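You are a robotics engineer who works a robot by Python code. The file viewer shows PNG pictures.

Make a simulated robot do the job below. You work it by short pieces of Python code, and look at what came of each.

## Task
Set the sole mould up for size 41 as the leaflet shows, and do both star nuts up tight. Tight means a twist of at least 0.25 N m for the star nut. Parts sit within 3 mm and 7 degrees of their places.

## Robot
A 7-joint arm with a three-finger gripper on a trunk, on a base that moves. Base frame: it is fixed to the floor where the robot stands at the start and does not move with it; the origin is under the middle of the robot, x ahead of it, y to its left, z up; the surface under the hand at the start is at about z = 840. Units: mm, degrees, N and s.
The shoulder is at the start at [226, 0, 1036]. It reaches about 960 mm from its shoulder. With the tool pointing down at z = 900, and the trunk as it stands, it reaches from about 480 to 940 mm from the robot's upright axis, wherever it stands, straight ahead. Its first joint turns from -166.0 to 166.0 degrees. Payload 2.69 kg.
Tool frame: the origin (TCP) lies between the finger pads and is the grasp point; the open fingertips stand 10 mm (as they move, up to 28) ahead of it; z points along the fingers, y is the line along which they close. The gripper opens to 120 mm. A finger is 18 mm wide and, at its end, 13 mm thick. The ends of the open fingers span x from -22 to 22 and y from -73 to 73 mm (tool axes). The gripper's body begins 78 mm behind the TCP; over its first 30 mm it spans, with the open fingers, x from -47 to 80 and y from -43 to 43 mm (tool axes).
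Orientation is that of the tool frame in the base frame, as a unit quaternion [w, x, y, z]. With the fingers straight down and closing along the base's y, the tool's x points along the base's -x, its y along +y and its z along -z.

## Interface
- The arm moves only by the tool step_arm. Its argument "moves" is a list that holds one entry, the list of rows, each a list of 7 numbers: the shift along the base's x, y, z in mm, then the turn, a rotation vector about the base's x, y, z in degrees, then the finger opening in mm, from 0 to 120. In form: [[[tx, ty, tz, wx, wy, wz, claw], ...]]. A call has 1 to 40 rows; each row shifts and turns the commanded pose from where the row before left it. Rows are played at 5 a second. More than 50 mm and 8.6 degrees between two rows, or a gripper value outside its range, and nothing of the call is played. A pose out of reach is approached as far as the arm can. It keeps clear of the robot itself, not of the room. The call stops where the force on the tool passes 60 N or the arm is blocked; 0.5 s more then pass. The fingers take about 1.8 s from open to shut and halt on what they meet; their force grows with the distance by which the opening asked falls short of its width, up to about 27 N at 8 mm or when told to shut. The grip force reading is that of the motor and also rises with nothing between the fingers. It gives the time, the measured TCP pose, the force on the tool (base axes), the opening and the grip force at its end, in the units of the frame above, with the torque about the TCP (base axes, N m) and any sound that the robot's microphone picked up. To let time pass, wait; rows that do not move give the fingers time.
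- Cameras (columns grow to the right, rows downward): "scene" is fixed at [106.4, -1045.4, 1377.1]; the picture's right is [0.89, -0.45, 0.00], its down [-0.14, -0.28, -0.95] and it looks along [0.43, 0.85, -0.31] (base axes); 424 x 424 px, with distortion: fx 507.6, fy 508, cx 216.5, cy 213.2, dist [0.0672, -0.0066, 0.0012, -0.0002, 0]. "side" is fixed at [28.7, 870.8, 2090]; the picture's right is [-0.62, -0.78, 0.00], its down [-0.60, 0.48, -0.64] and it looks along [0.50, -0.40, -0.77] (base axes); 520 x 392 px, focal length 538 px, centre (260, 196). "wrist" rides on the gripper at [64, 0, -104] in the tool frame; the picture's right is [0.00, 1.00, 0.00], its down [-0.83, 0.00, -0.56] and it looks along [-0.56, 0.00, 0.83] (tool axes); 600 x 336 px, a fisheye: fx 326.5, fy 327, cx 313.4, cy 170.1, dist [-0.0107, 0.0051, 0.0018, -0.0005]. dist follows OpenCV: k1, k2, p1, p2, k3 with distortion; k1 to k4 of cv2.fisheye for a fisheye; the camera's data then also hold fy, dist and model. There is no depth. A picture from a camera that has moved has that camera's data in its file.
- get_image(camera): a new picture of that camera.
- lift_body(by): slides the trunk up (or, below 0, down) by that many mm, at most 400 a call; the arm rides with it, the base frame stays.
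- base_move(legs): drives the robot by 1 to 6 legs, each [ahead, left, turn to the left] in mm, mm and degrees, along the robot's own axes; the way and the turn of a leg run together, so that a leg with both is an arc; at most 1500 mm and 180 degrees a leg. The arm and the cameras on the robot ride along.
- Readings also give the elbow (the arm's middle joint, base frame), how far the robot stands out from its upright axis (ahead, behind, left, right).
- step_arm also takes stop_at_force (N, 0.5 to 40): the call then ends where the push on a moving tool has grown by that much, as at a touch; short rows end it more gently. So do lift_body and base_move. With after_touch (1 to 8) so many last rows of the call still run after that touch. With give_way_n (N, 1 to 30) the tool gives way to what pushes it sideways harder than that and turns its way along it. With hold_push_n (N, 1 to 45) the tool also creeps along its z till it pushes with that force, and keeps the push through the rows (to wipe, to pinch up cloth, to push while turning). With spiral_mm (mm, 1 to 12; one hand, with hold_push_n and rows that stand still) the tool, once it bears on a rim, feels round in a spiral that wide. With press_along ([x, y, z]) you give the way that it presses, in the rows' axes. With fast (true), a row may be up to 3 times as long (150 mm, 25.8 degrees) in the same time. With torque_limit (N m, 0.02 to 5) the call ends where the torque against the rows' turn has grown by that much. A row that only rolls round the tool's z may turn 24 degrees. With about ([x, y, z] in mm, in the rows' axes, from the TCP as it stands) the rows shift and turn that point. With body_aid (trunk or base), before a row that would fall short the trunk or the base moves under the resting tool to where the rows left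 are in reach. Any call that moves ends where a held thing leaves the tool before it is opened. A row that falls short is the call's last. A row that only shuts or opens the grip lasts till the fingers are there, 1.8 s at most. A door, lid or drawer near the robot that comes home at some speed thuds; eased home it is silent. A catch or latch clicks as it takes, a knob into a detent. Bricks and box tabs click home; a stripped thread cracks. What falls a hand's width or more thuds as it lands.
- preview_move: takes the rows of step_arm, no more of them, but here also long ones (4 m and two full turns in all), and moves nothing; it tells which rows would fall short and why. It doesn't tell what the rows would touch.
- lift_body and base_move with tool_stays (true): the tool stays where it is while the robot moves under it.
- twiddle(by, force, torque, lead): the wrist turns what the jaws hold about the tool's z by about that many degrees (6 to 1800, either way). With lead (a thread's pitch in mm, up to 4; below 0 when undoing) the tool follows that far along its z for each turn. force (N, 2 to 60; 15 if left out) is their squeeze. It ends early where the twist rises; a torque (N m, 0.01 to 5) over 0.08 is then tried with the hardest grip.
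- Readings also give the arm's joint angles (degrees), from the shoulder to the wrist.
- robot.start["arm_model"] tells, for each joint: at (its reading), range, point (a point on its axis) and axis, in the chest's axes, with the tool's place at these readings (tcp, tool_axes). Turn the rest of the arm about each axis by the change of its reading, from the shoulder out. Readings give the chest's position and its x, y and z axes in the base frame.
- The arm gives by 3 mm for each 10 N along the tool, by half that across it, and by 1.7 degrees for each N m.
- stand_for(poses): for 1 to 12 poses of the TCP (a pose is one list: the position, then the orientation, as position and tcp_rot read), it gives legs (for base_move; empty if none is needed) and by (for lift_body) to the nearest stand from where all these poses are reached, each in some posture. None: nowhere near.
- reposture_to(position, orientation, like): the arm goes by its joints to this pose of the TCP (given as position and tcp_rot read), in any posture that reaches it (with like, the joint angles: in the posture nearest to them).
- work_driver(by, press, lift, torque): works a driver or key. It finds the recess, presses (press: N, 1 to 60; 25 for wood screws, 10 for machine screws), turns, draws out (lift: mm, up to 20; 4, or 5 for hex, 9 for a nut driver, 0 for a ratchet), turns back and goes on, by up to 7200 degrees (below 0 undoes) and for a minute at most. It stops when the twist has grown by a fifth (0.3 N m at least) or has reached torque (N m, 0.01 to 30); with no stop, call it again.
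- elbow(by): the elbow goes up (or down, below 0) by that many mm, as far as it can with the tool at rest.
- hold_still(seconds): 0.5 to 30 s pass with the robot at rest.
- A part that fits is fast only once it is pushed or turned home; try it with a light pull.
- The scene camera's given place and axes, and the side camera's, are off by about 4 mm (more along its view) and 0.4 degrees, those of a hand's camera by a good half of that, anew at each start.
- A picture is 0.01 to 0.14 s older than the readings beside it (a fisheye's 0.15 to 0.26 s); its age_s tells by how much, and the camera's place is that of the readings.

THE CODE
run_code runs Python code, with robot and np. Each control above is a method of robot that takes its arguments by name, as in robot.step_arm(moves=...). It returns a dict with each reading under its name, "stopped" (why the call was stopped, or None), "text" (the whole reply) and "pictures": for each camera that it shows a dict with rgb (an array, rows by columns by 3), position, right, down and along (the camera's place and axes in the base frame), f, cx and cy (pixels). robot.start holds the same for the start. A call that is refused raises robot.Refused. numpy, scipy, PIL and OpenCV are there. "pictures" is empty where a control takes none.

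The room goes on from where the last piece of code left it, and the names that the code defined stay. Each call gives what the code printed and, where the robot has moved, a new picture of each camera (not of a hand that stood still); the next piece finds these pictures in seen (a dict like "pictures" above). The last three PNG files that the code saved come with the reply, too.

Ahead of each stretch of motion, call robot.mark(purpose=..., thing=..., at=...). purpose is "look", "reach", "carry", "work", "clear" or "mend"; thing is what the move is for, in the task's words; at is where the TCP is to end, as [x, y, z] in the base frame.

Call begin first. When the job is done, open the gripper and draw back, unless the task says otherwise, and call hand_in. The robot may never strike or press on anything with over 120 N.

Request:
begin()

```text
The code runs in /workdir/runs/start0.
t: 0.0
position: [600.2, -211.9, 1078.7]
tcp_rot: [0.0, 0.0, 1.0, -0.001]
contact_force: [0.0, 1.1, -0.1]
wrist_torque: [-0.01, 0.01, 0.01]
finger_gap: 120.1
finger_force: 0.1
joint angles: [-27.6, 113.8, 66.1, 100.9, 60.8, 106.7, 97.2]
elbow: [526.5, 121.4, 1195.9]
trunk travel left (down, up): [-613.0, 0.0]
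robot x, y, heading: [3.0, -0.1, -0.1]
stands out: [648.0, 306.0, 306.0, 306.0]
chest position: [126.3, -0.1, 1035.5]
chest axes: [[1.0, 0.0, 0.0], [0.0, 1.0, 0.0], [0.0, 0.0, 1.0]]
at 0 s; pictures: scene, wrist, side
```

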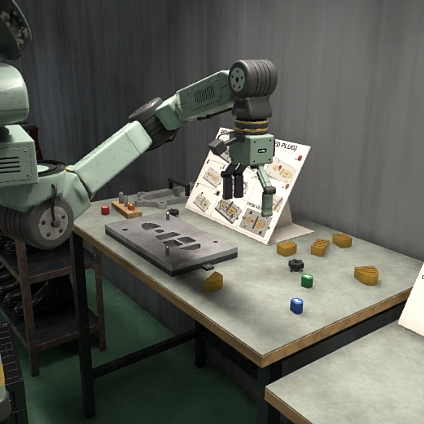

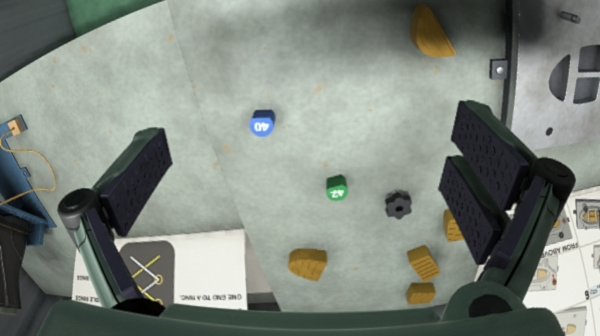

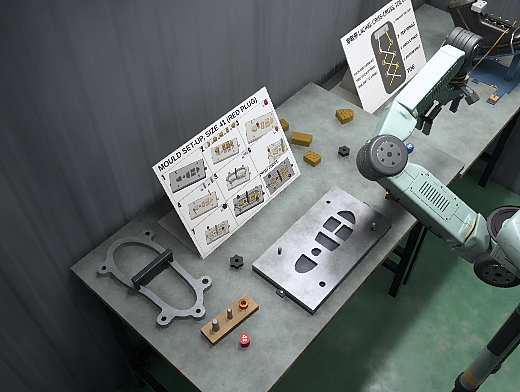

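```python
from PIL import Image
import cv2
print(robot.start.keys())
for k,p in robot.start['pictures'].items():
    print(k,{a:(b if a!='rgb' else b.shape) for a,b in p.items()})
print(robot.start['arm_model'])
def crop(p,box,s,name):
    im=Image.fromarray(p['rgb'] if isinstance(p,dict) else p).crop(box)
    im=im.resize((int(im.width*s),int(im.height*s)),Image.LANCZOS); im.save(name)
P0=robot.start['pictures']
crop(P0['side'],(140,75,320,270),6,'a.png')
crop(P0['side'],(60,170,400,370),4,'b.png')
crop(P0['scene'],(80,120,400,330),4,'c.png')
```

```text
dict_keys(['stopped', 'text', 't', 'position', 'tcp_rot', 'contact_force', 'wrist_torque', 'finger_gap', 'finger_force', 'joint angles', 'elbow', 'trunk travel left (down, up)', 'robot x, y, heading', 'stands out', 'chest position', 'chest axes', 'pictures', 'arm_model'])
scene {'position': array([  106.4, -1045.4,  1377.1]), 'right': array([ 0.8942, -0.4478,  0.    ]), 'down': array([-0.1408, -0.2811, -0.9493]), 'along': array([ 0.4251,  0.8488, -0.3144]), 'f': 507.6, 'cx': 216.5, 'cy': 213.2, 'fy': 508.0, 'dist': array([ 0.0672, -0.0066,  0.0012, -0.0002,  0.    ]), 'model': 'radial', 'age_s': 0.066, 'rgb': (424, 424, 3)}
wrist {'position': array([ 537.2, -212.5, 1182.2]), 'right': array([-0.0034,  1.    ,  0.002 ]), 'down': array([0.8307, 0.0017, 0.5566]), 'along': array([ 0.5566,  0.0036, -0.8308]), 'f': 326.5, 'cx': 313.4, 'cy': 170.1, 'fy': 327.0, 'dist': array([-0.0107,  0.0051,  0.0018, -0.0005]), 'model': 'fisheye', 'age_s': 0.228, 'rgb': (336, 600, 3)}
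side {'position': array([  28.7,  870.8, 2090. ]), 'right': array([-0.6227, -0.7824,  0.    ]), 'down': array([-0.6001,  0.4776, -0.6417]), 'along': array([ 0.5021, -0.3996, -0.767 ]), 'f': 538.5, 'cx': 260.0, 'cy': 196.0, 'age_s': 0.106, 'rgb': (392, 520, 3)}
{'at': [-27.61, 113.81, 66.12, 100.93, 60.84, 106.68, 97.19], 'range': [[-164.0, 164.0], [-66.0, 124.0], [-147.0, 147.0], [2.0, 147.0], [-164.0, 164.0], [-115.0, 115.0], [-172.0, 172.0]], 'point': [[100.0, 0.0, 100.0], [100.0, 0.0, 0.0], [187.6, 45.8, 43.6], [401.7, 121.4, 158.4], [445.5, 20.6, 208.0], [474.9, -212.0, 278.2], [474.8, -212.0, 208.2]], 'axis': [[0.0, 0.0, -1.0], [0.4634, -0.8862, 0.0], [0.8107, 0.4239, 0.4038], [0.5148, -0.1877, -0.8365], [0.12, -0.9504, 0.287], [0.9921, 0.1253, 0.0], [0.0, 0.0, -1.0]], 'slides': [False, False, False, False, False, False, False], 'tcp': [474.8, -212.0, 42.8], 'tool_axes': [[-1.0, -0.0001, 0.0], [-0.0001, 1.0, 0.0], [0.0, 0.0, -1.0]]}
at 0 s; pictures: a.png, b.png, c.png
```

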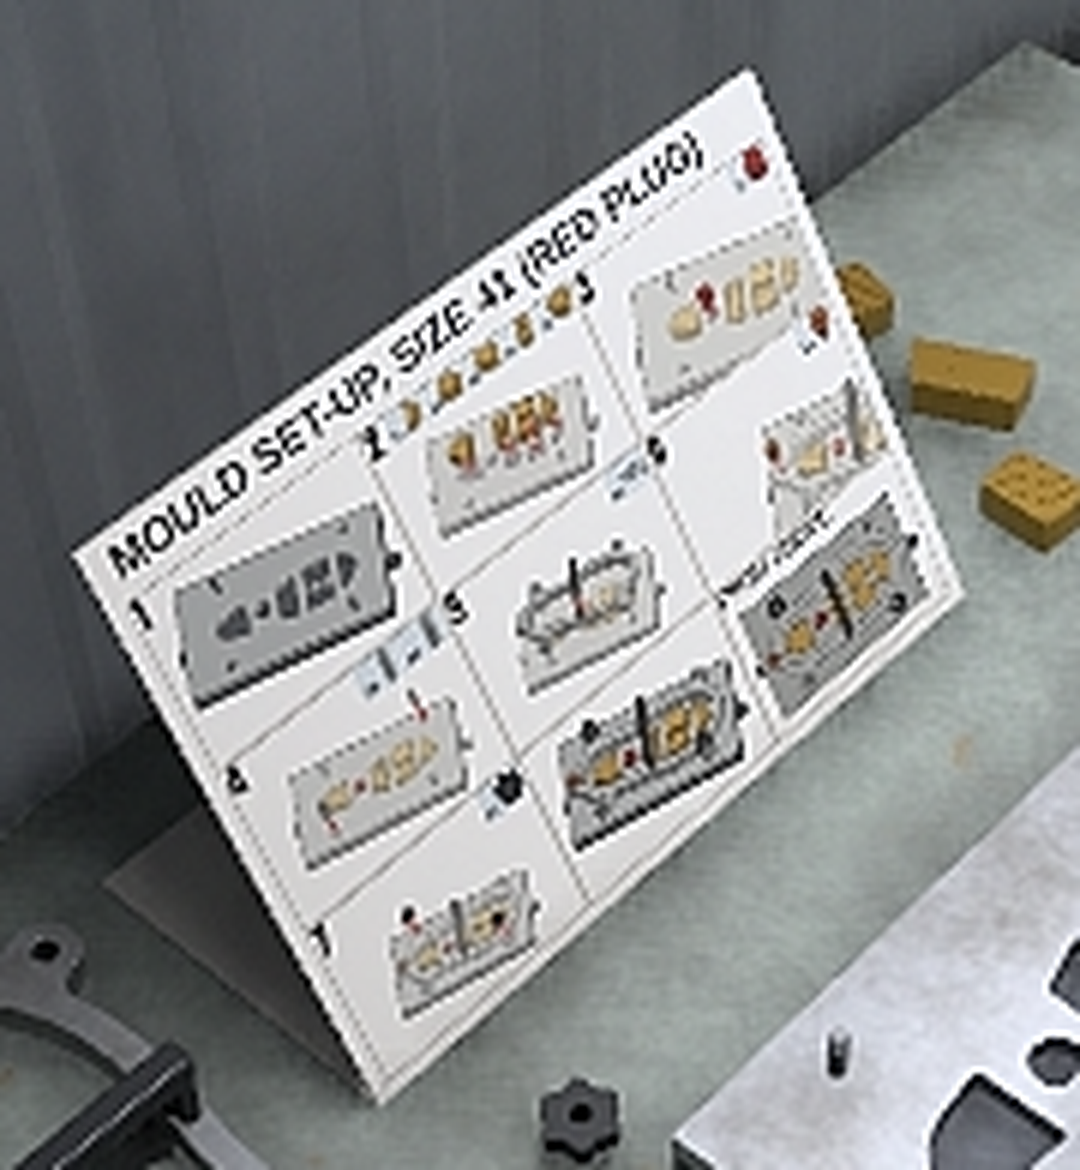

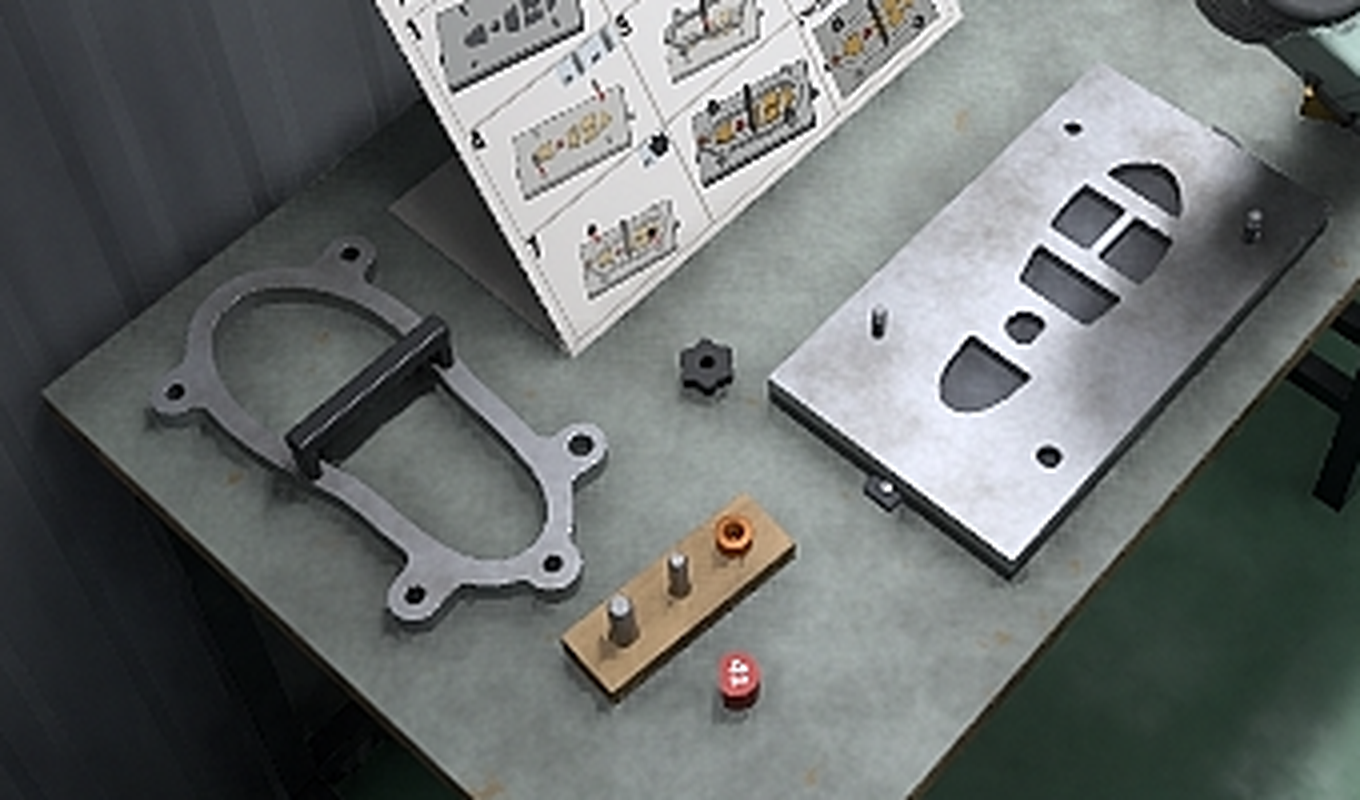

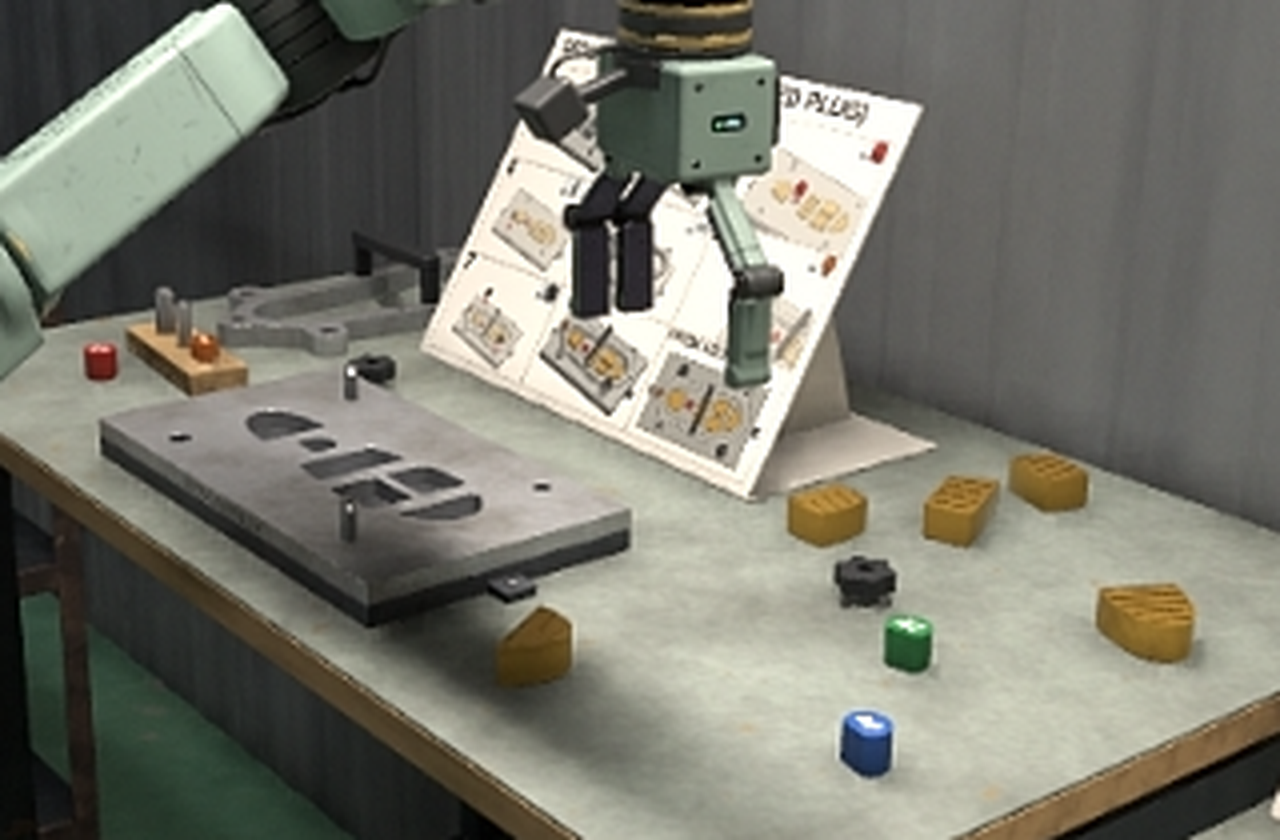

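```python
from scipy.spatial.transform import Rotation as Rot
from scipy.optimize import least_squares
from PIL import ImageDraw
def camR(p): 
    M=np.array([p['right'],p['down'],p['along']],float)
    u,s,vt=np.linalg.svd(M); return u@vt
def proj(p,X):
    X=np.asarray(X,float); sh=X.shape[:-1]
    c=(X.reshape(-1,3)-p['position'])@camR(p).T
    m=p.get('model'); fx=p['f']; fy=p.get('fy',fx)
    if m=='fisheye':
        r=np.hypot(c[:,0],c[:,1]); th=np.arctan2(r,c[:,2]); k=p['dist']
        td=th*(1+k[0]*th**2+k[1]*th**4+k[2]*th**6+k[3]*th**8)
        s=td/np.maximum(r,1e-9); x=c[:,0]*s; y=c[:,1]*s
    else:
        x=c[:,0]/c[:,2]; y=c[:,1]/c[:,2]
        if m=='radial':
            k1,k2,p1,p2,k3=p['dist']; r2=x*x+y*y; f=1+k1*r2+k2*r2**2+k3*r2**3
            x,y=x*f+2*p1*x*y+p2*(r2+2*x*x), y*f+p1*(r2+2*y*y)+2*p2*x*y
    return np.stack([fx*x+p['cx'],fy*y+p['cy']],-1).reshape(sh+(2,))
def ray(p,uv):
    uv=np.asarray(uv,float).reshape(-1,2)
    m=p.get('model'); fx=p['f']; fy=p.get('fy',fx)
    x=(uv[:,0]-p['cx'])/fx; y=(uv[:,1]-p['cy'])/fy
    if m=='fisheye':
        td=np.hypot(x,y); th=td.copy(); k=p['dist']
        for i in range(20): th=td/(1+k[0]*th**2+k[1]*th**4+k[2]*th**6+k[3]*th**8)
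        s=np.sin(th)/np.maximum(td,1e-9); d=np.stack([x*s,y*s,np.cos(th)],-1)
    else:
        if m=='radial':
            k1,k2,p1,p2,k3=p['dist']; x0,y0=x.copy(),y.copy()
            for i in range(20):
                r2=x*x+y*y; f=1+k1*r2+k2*r2**2+k3*r2**3
                x,y=(x0-2*p1*x*y-p2*(r2+2*x*x))/f,(y0-p1*(r2+2*y*y)-2*p2*x*y)/f
        d=np.stack([x,y,np.ones_like(x)],-1); d/=np.linalg.norm(d,axis=1)[:,None]
    return d@camR(p)
def onz(p,uv,z):
    d=ray(p,uv); t=(z-p['position'][2])/d[:,2]
    return np.squeeze(p['position']+d*t[:,None])
def tri(obs):
    A=np.zeros((3,3)); b=np.zeros(3)
    for p,uv in obs:
        d=ray(p,uv)[0]; M=np.eye(3)-np.outer(d,d); A+=M; b+=M@p['position']
    X=np.linalg.solve(A,b)
    return X,[np.round(proj(p,X)-uv,1) for p,uv in obs]
def ortho(p,x0,x1,y0,y1,z,s,name=None,grid=50):
    # picture: up=+x, left=+y
    xs=x1-(np.arange(int((x1-x0)*s))+.5)/s; ys=y1-(np.arange(int((y1-y0)*s))+.5)/s
    X=np.stack(np.broadcast_arrays(xs[:,None],ys[None,:],z),-1)
    uv=proj(p,X).astype(np.float32)
    im=cv2.remap(p['rgb'],uv[...,0],uv[...,1],cv2.INTER_CUBIC)
    if name:
        I=Image.fromarray(im); d=ImageDraw.Draw(I)
        if grid:
            for x in np.arange(np.ceil(x0/grid)*grid,x1,grid):
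                d.text((2,(x1-x)*s-5),str(int(x)),fill=(255,0,255))
                for y in np.arange(np.ceil(y0/grid)*grid,y1,grid):
                    u,v=(y1-y)*s,(x1-x)*s
                    d.line([u-3,v,u+3,v],fill=(255,0,255)); d.line([u,v-3,u,v+3],fill=(255,0,255))
            for y in np.arange(np.ceil(y0/grid)*grid,y1,grid): d.text(((y1-y)*s-8,2),str(int(y)),fill=(255,0,255))
        I.save(name)
    return im
np.set_printoptions(precision=2,suppress=True,linewidth=150)
S,C,W=P0['side'],P0['scene'],P0['wrist']
sb=lambda u,v:np.array([60+u/4-.5,170+v/4-.5]); cc=lambda u,v:np.array([80+u/4-.5,120+v/4-.5])
for n,a,b in [('hole L',(1049,457),(180,438)),('hole R',(1073,128),(542,487)),('stud L top',(879,311),(350,367)),('stud R top',(1254,213),(348,503)),('corner nearL',(1015,562),(100,419)),('corner farR',(1103,64),(630,508)),('corner nearR',(1330,205),(368,581)),('red',(739,671),(100,346)),('pin1',(620,604),(164,289)),('pin2',(678,560),(184,302)),('bush',(733,531),(204,337)),('nut',(707,362),(370,358)),('plug pocket',(1024,326),(318,443)),('leaflet BL',(573,356),(421,348)),('leaflet BR',(962,14),(750,499))]:
    print(n,*tri([(S,sb(*a)),(C,cc(*b))]))
sa=lambda u,v:np.array([140+u/6-.5,75+v/6-.5])
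print(tri([(S,sa(72,553)),(C,cc(562,29))]),tri([(S,sa(750,68)),(C,cc(924,106))]))
ortho(S,380,1050,-450,750,865,1.2,'a.png')
ortho(C,380,1050,-450,750,865,1.2,'b.png')
ortho(W,380,1050,-450,350,865,1.6,'c.png')
```

```text
hole L [488.12 299.03 876.62] [array([0.7, 1.3]), array([ 1.2, -0.6])]
hole R [679.09  99.21 876.18] [array([0.6, 1.4]), array([ 1.3, -1. ])]
stud L top [629.65 324.68 902.73] [array([0.7, 1.6]), array([ 1.3, -0.9])]
stud R top [530.31  70.46 902.34] [array([1. , 1.9]), array([ 2. , -1.2])]
corner nearL [447.22 366.02 875.81] [array([0.6, 1. ]), array([ 0.9, -0.4])]
corner farR [712.12  38.57 876.02] [array([0.4, 0.9]), array([ 0.9, -0.7])]
corner nearR [515.     5.16 876.96] [array([0.6, 1.1]), array([ 1.3, -0.8])]
red [495.59 545.11 875.39] [array([0.8, 1.5]), array([ 1.1, -0.6])]
pin1 [562.27 583.19 905.98] [array([0.8, 1.6]), array([ 1.1, -0.6])]
pin2 [565.22 538.31 905.48] [array([0.6, 1.3]), array([ 0.9, -0.5])]
bush [567.89 494.49 887.16] [array([0.7, 1.4]), array([ 1. , -0.6])]
nut [685.63 426.98 872.18] [array([0.6, 1.5]), array([ 1.1, -0.7])]
plug pocket [572.68 243.91 877.35] [array([0.7, 1.4]), array([ 1.3, -0.8])]
leaflet BL [756.66 488.64 853.26] [array([0.6, 1.5]), array([ 1. , -0.7])]
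leaflet BR [829.13  72.94 850.92] [array([0.6, 1.6]), array([ 1.5, -1.2])]
(array([ 904.73,  515.06, 1112.58]), [array([0.5, 1.7]), array([ 0.9, -0.9])]) (array([ 977.04,   98.72, 1110.91]), [array([0.3, 1.6]), array([ 1.1, -1.3])])
at 0 s; pictures: a.png, b.png, c.png
```

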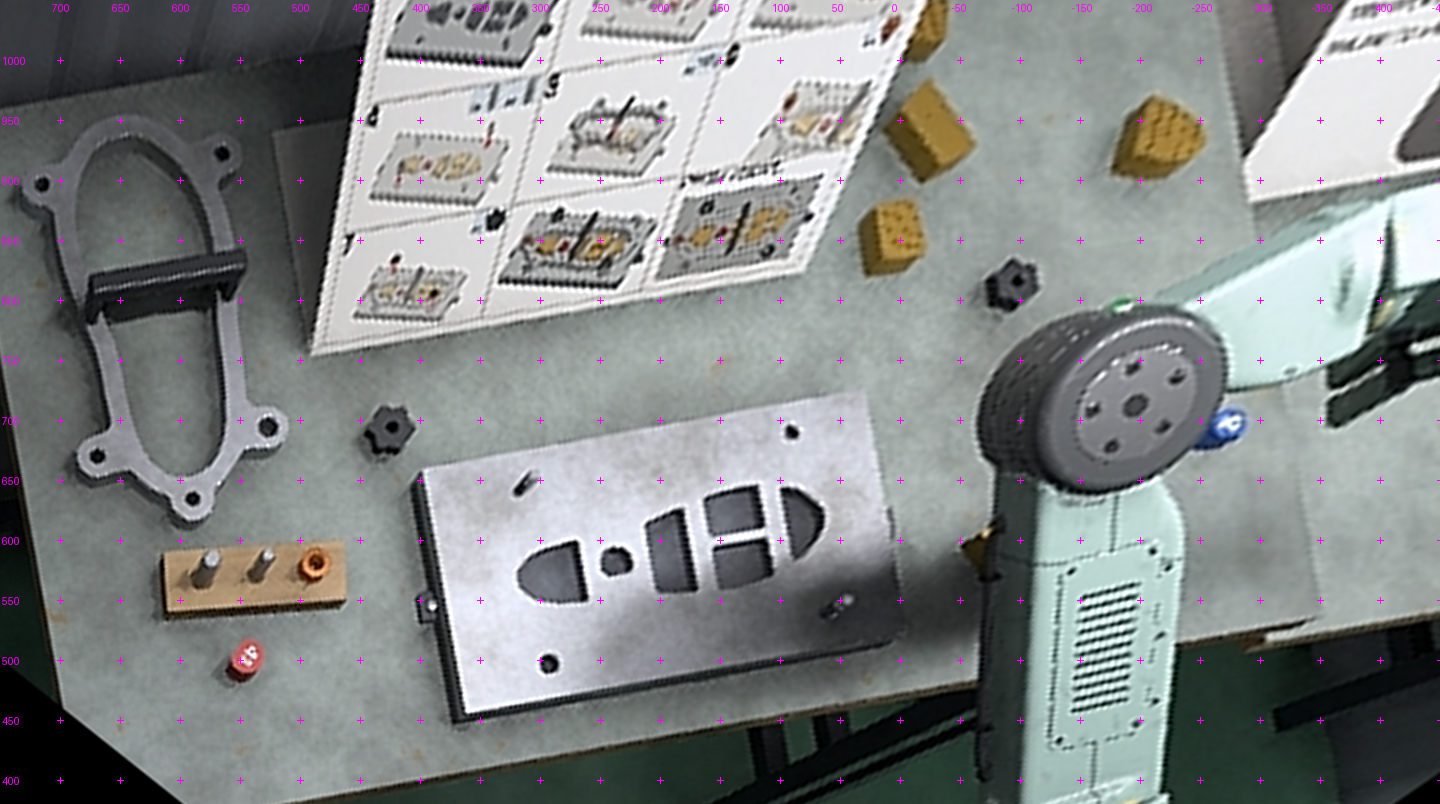

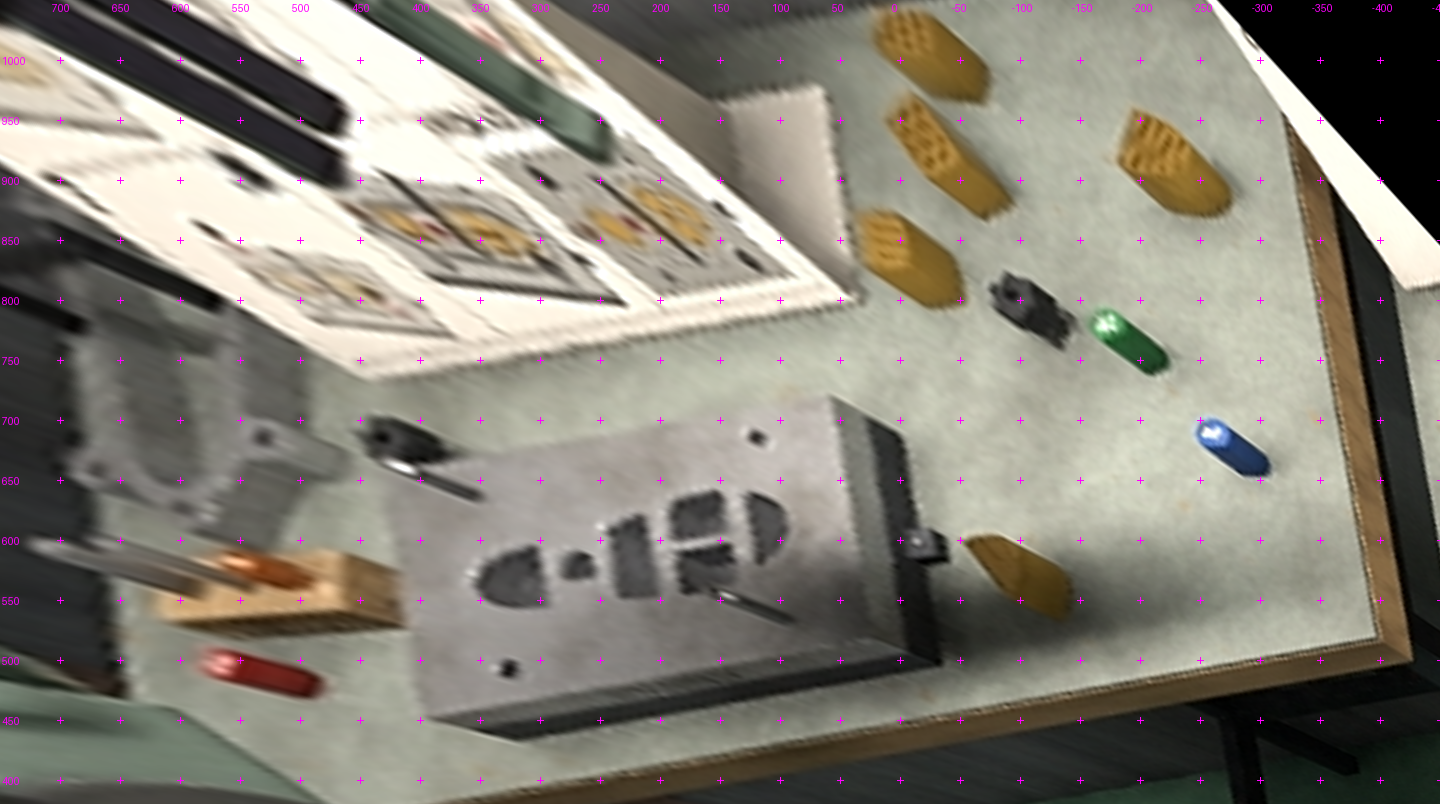

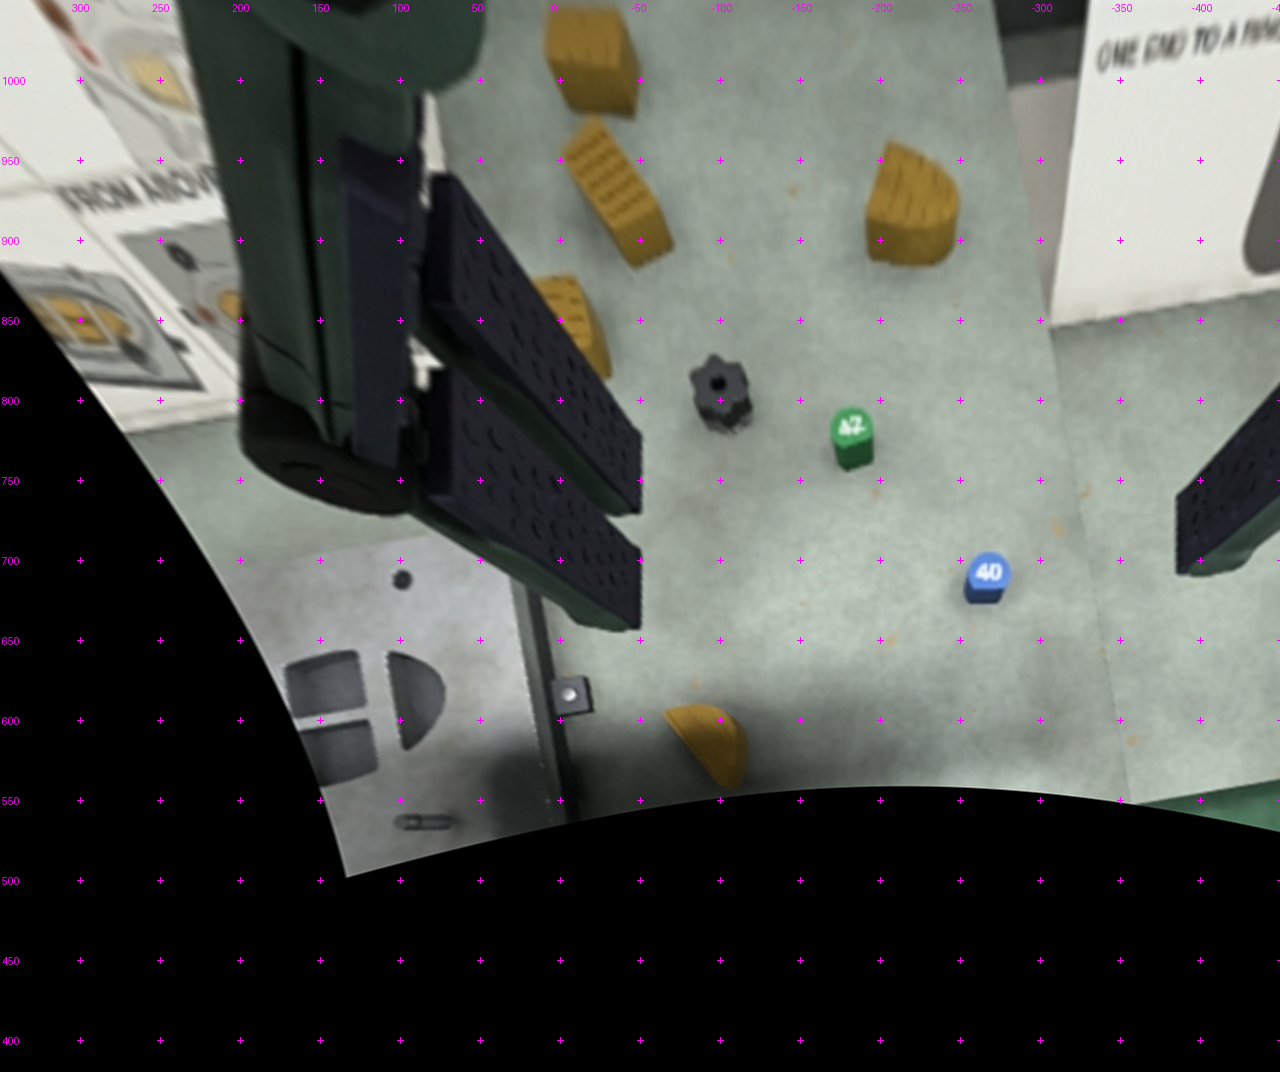

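```python
def avg(cam,n=6):
    ps=[robot.get_image(camera=cam)['pictures'][cam] for i in range(n)]
    p=dict(ps[-1]); p['rgb']=np.clip(np.mean([q['rgb'].astype(float) for q in ps],0)+.5,0,255).astype(np.uint8)
    p['sd']=np.std([q['rgb'].astype(float) for q in ps],0).mean()
    return p
S=avg('side');C=avg('scene');W=avg('wrist');print(S['sd'],C['sd'],W['sd'])
def rect(p,quad,name,w=1400,h=1000):
    H=cv2.getPerspectiveTransform(np.float32([[0,0],[w,0],[w,h],[0,h]]),np.float32(quad))
    Image.fromarray(cv2.warpPerspective(p['rgb'],H,(w,h),flags=cv2.INTER_CUBIC|cv2.WARP_INVERSE_MAP)).save(name)
rect(S,[sa(72,553),sa(750,68),sb(962,14),sb(573,356)],'a.png')
rect(C,[cc(562,29),cc(924,106),cc(750,499),cc(421,348)],'b.png')
crop(W,(220,0,600,336),4,'c.png')
r=robot.get_image(camera='wrist');print(r['text'], r.keys())
```

```text
0.6582997435778667 0.6976758210398046 6.9898517378737655
taken dict_keys(['stopped', 'text', 'taken', 'pictures'])
at 0 s; pictures: a.png, b.png, c.png
```

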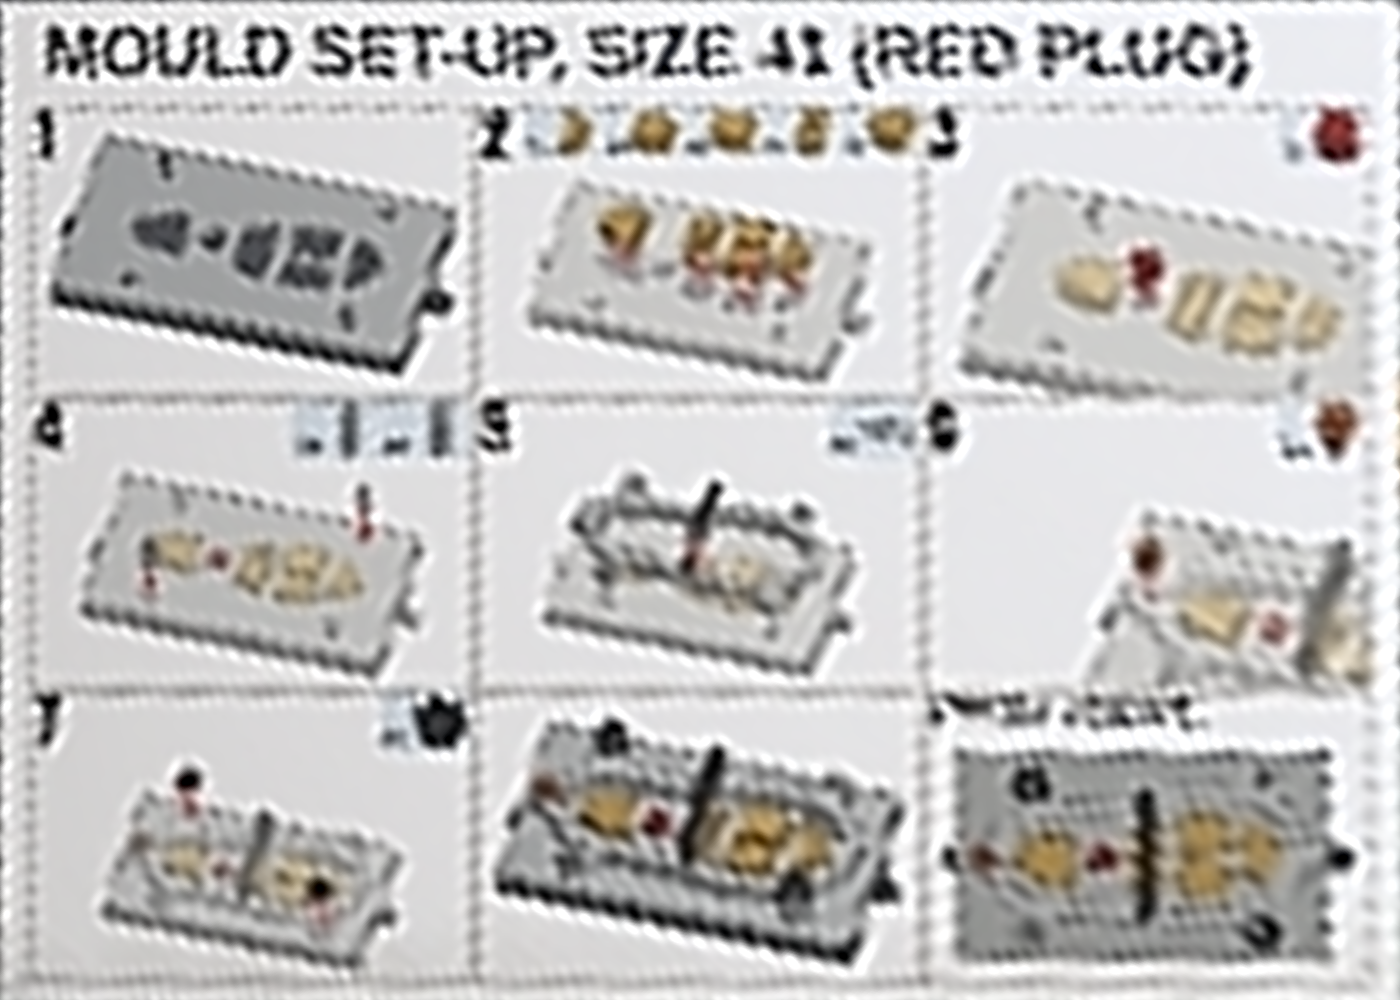

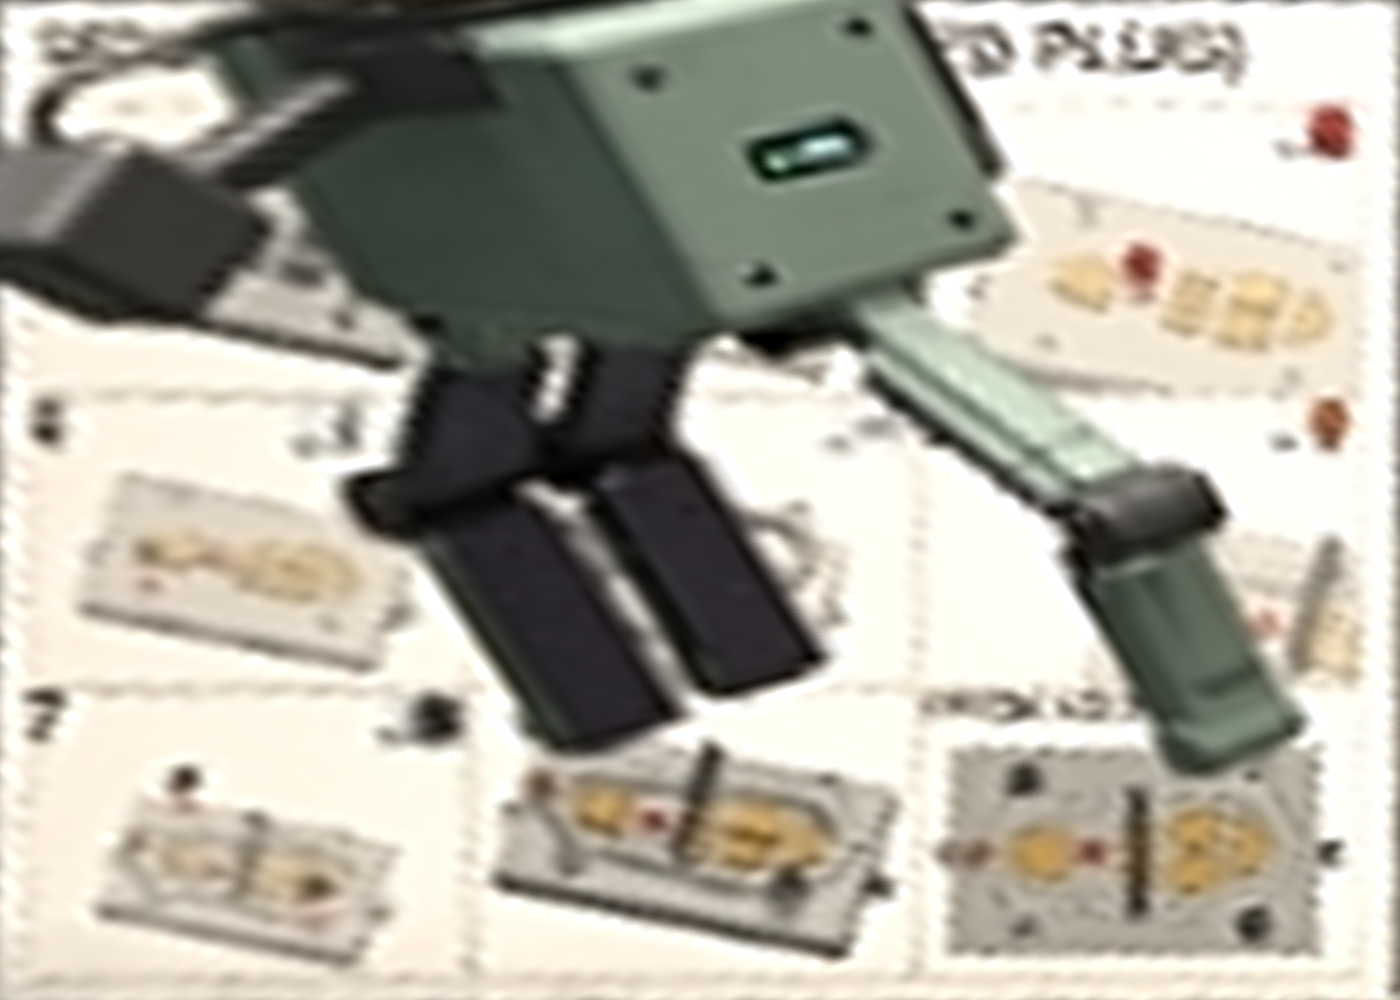

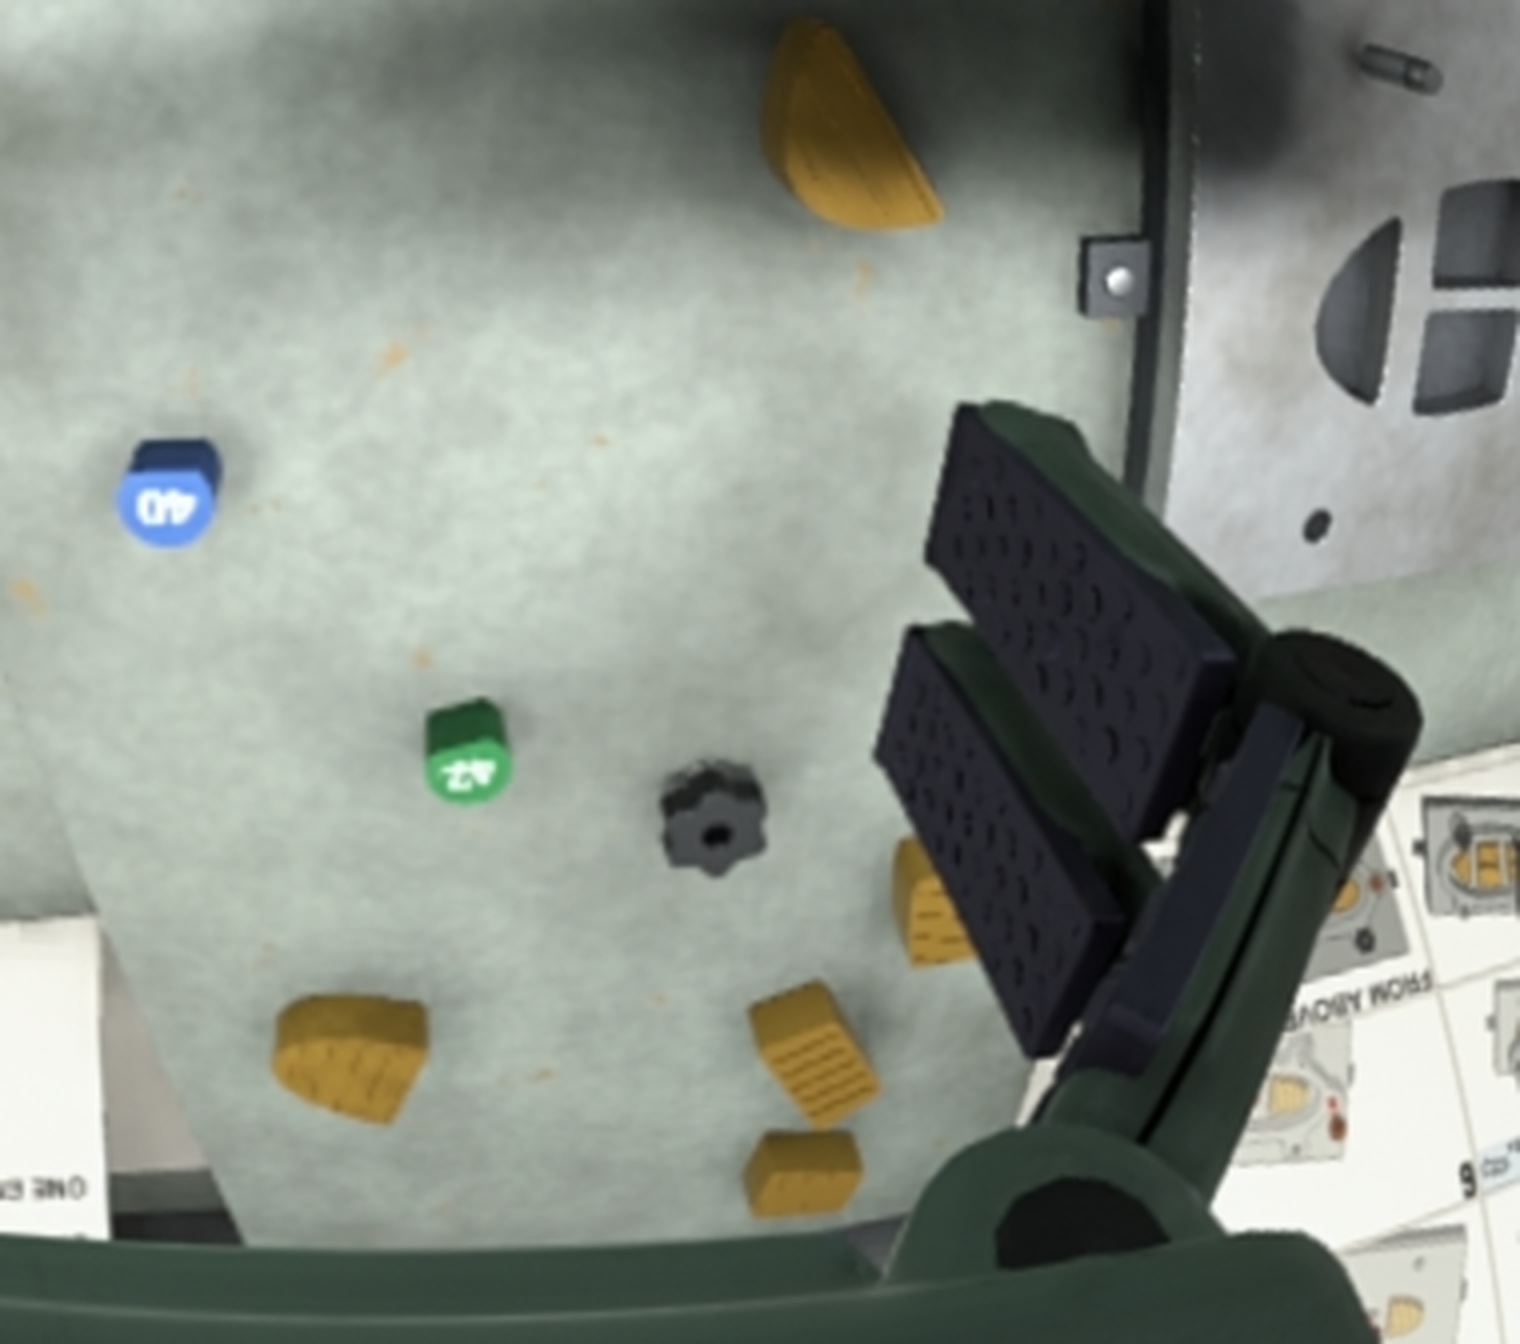

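```python
W=avg('wrist',16)
ortho(W,780,1060,-270,60,862,4,'a.png')
ortho(S,440,730,-10,410,872,3.5,'b.png')
ortho(W,520,720,-140,200,868,4,'c.png')
```

```text
at 0 s; pictures: a.png, b.png, c.png
```

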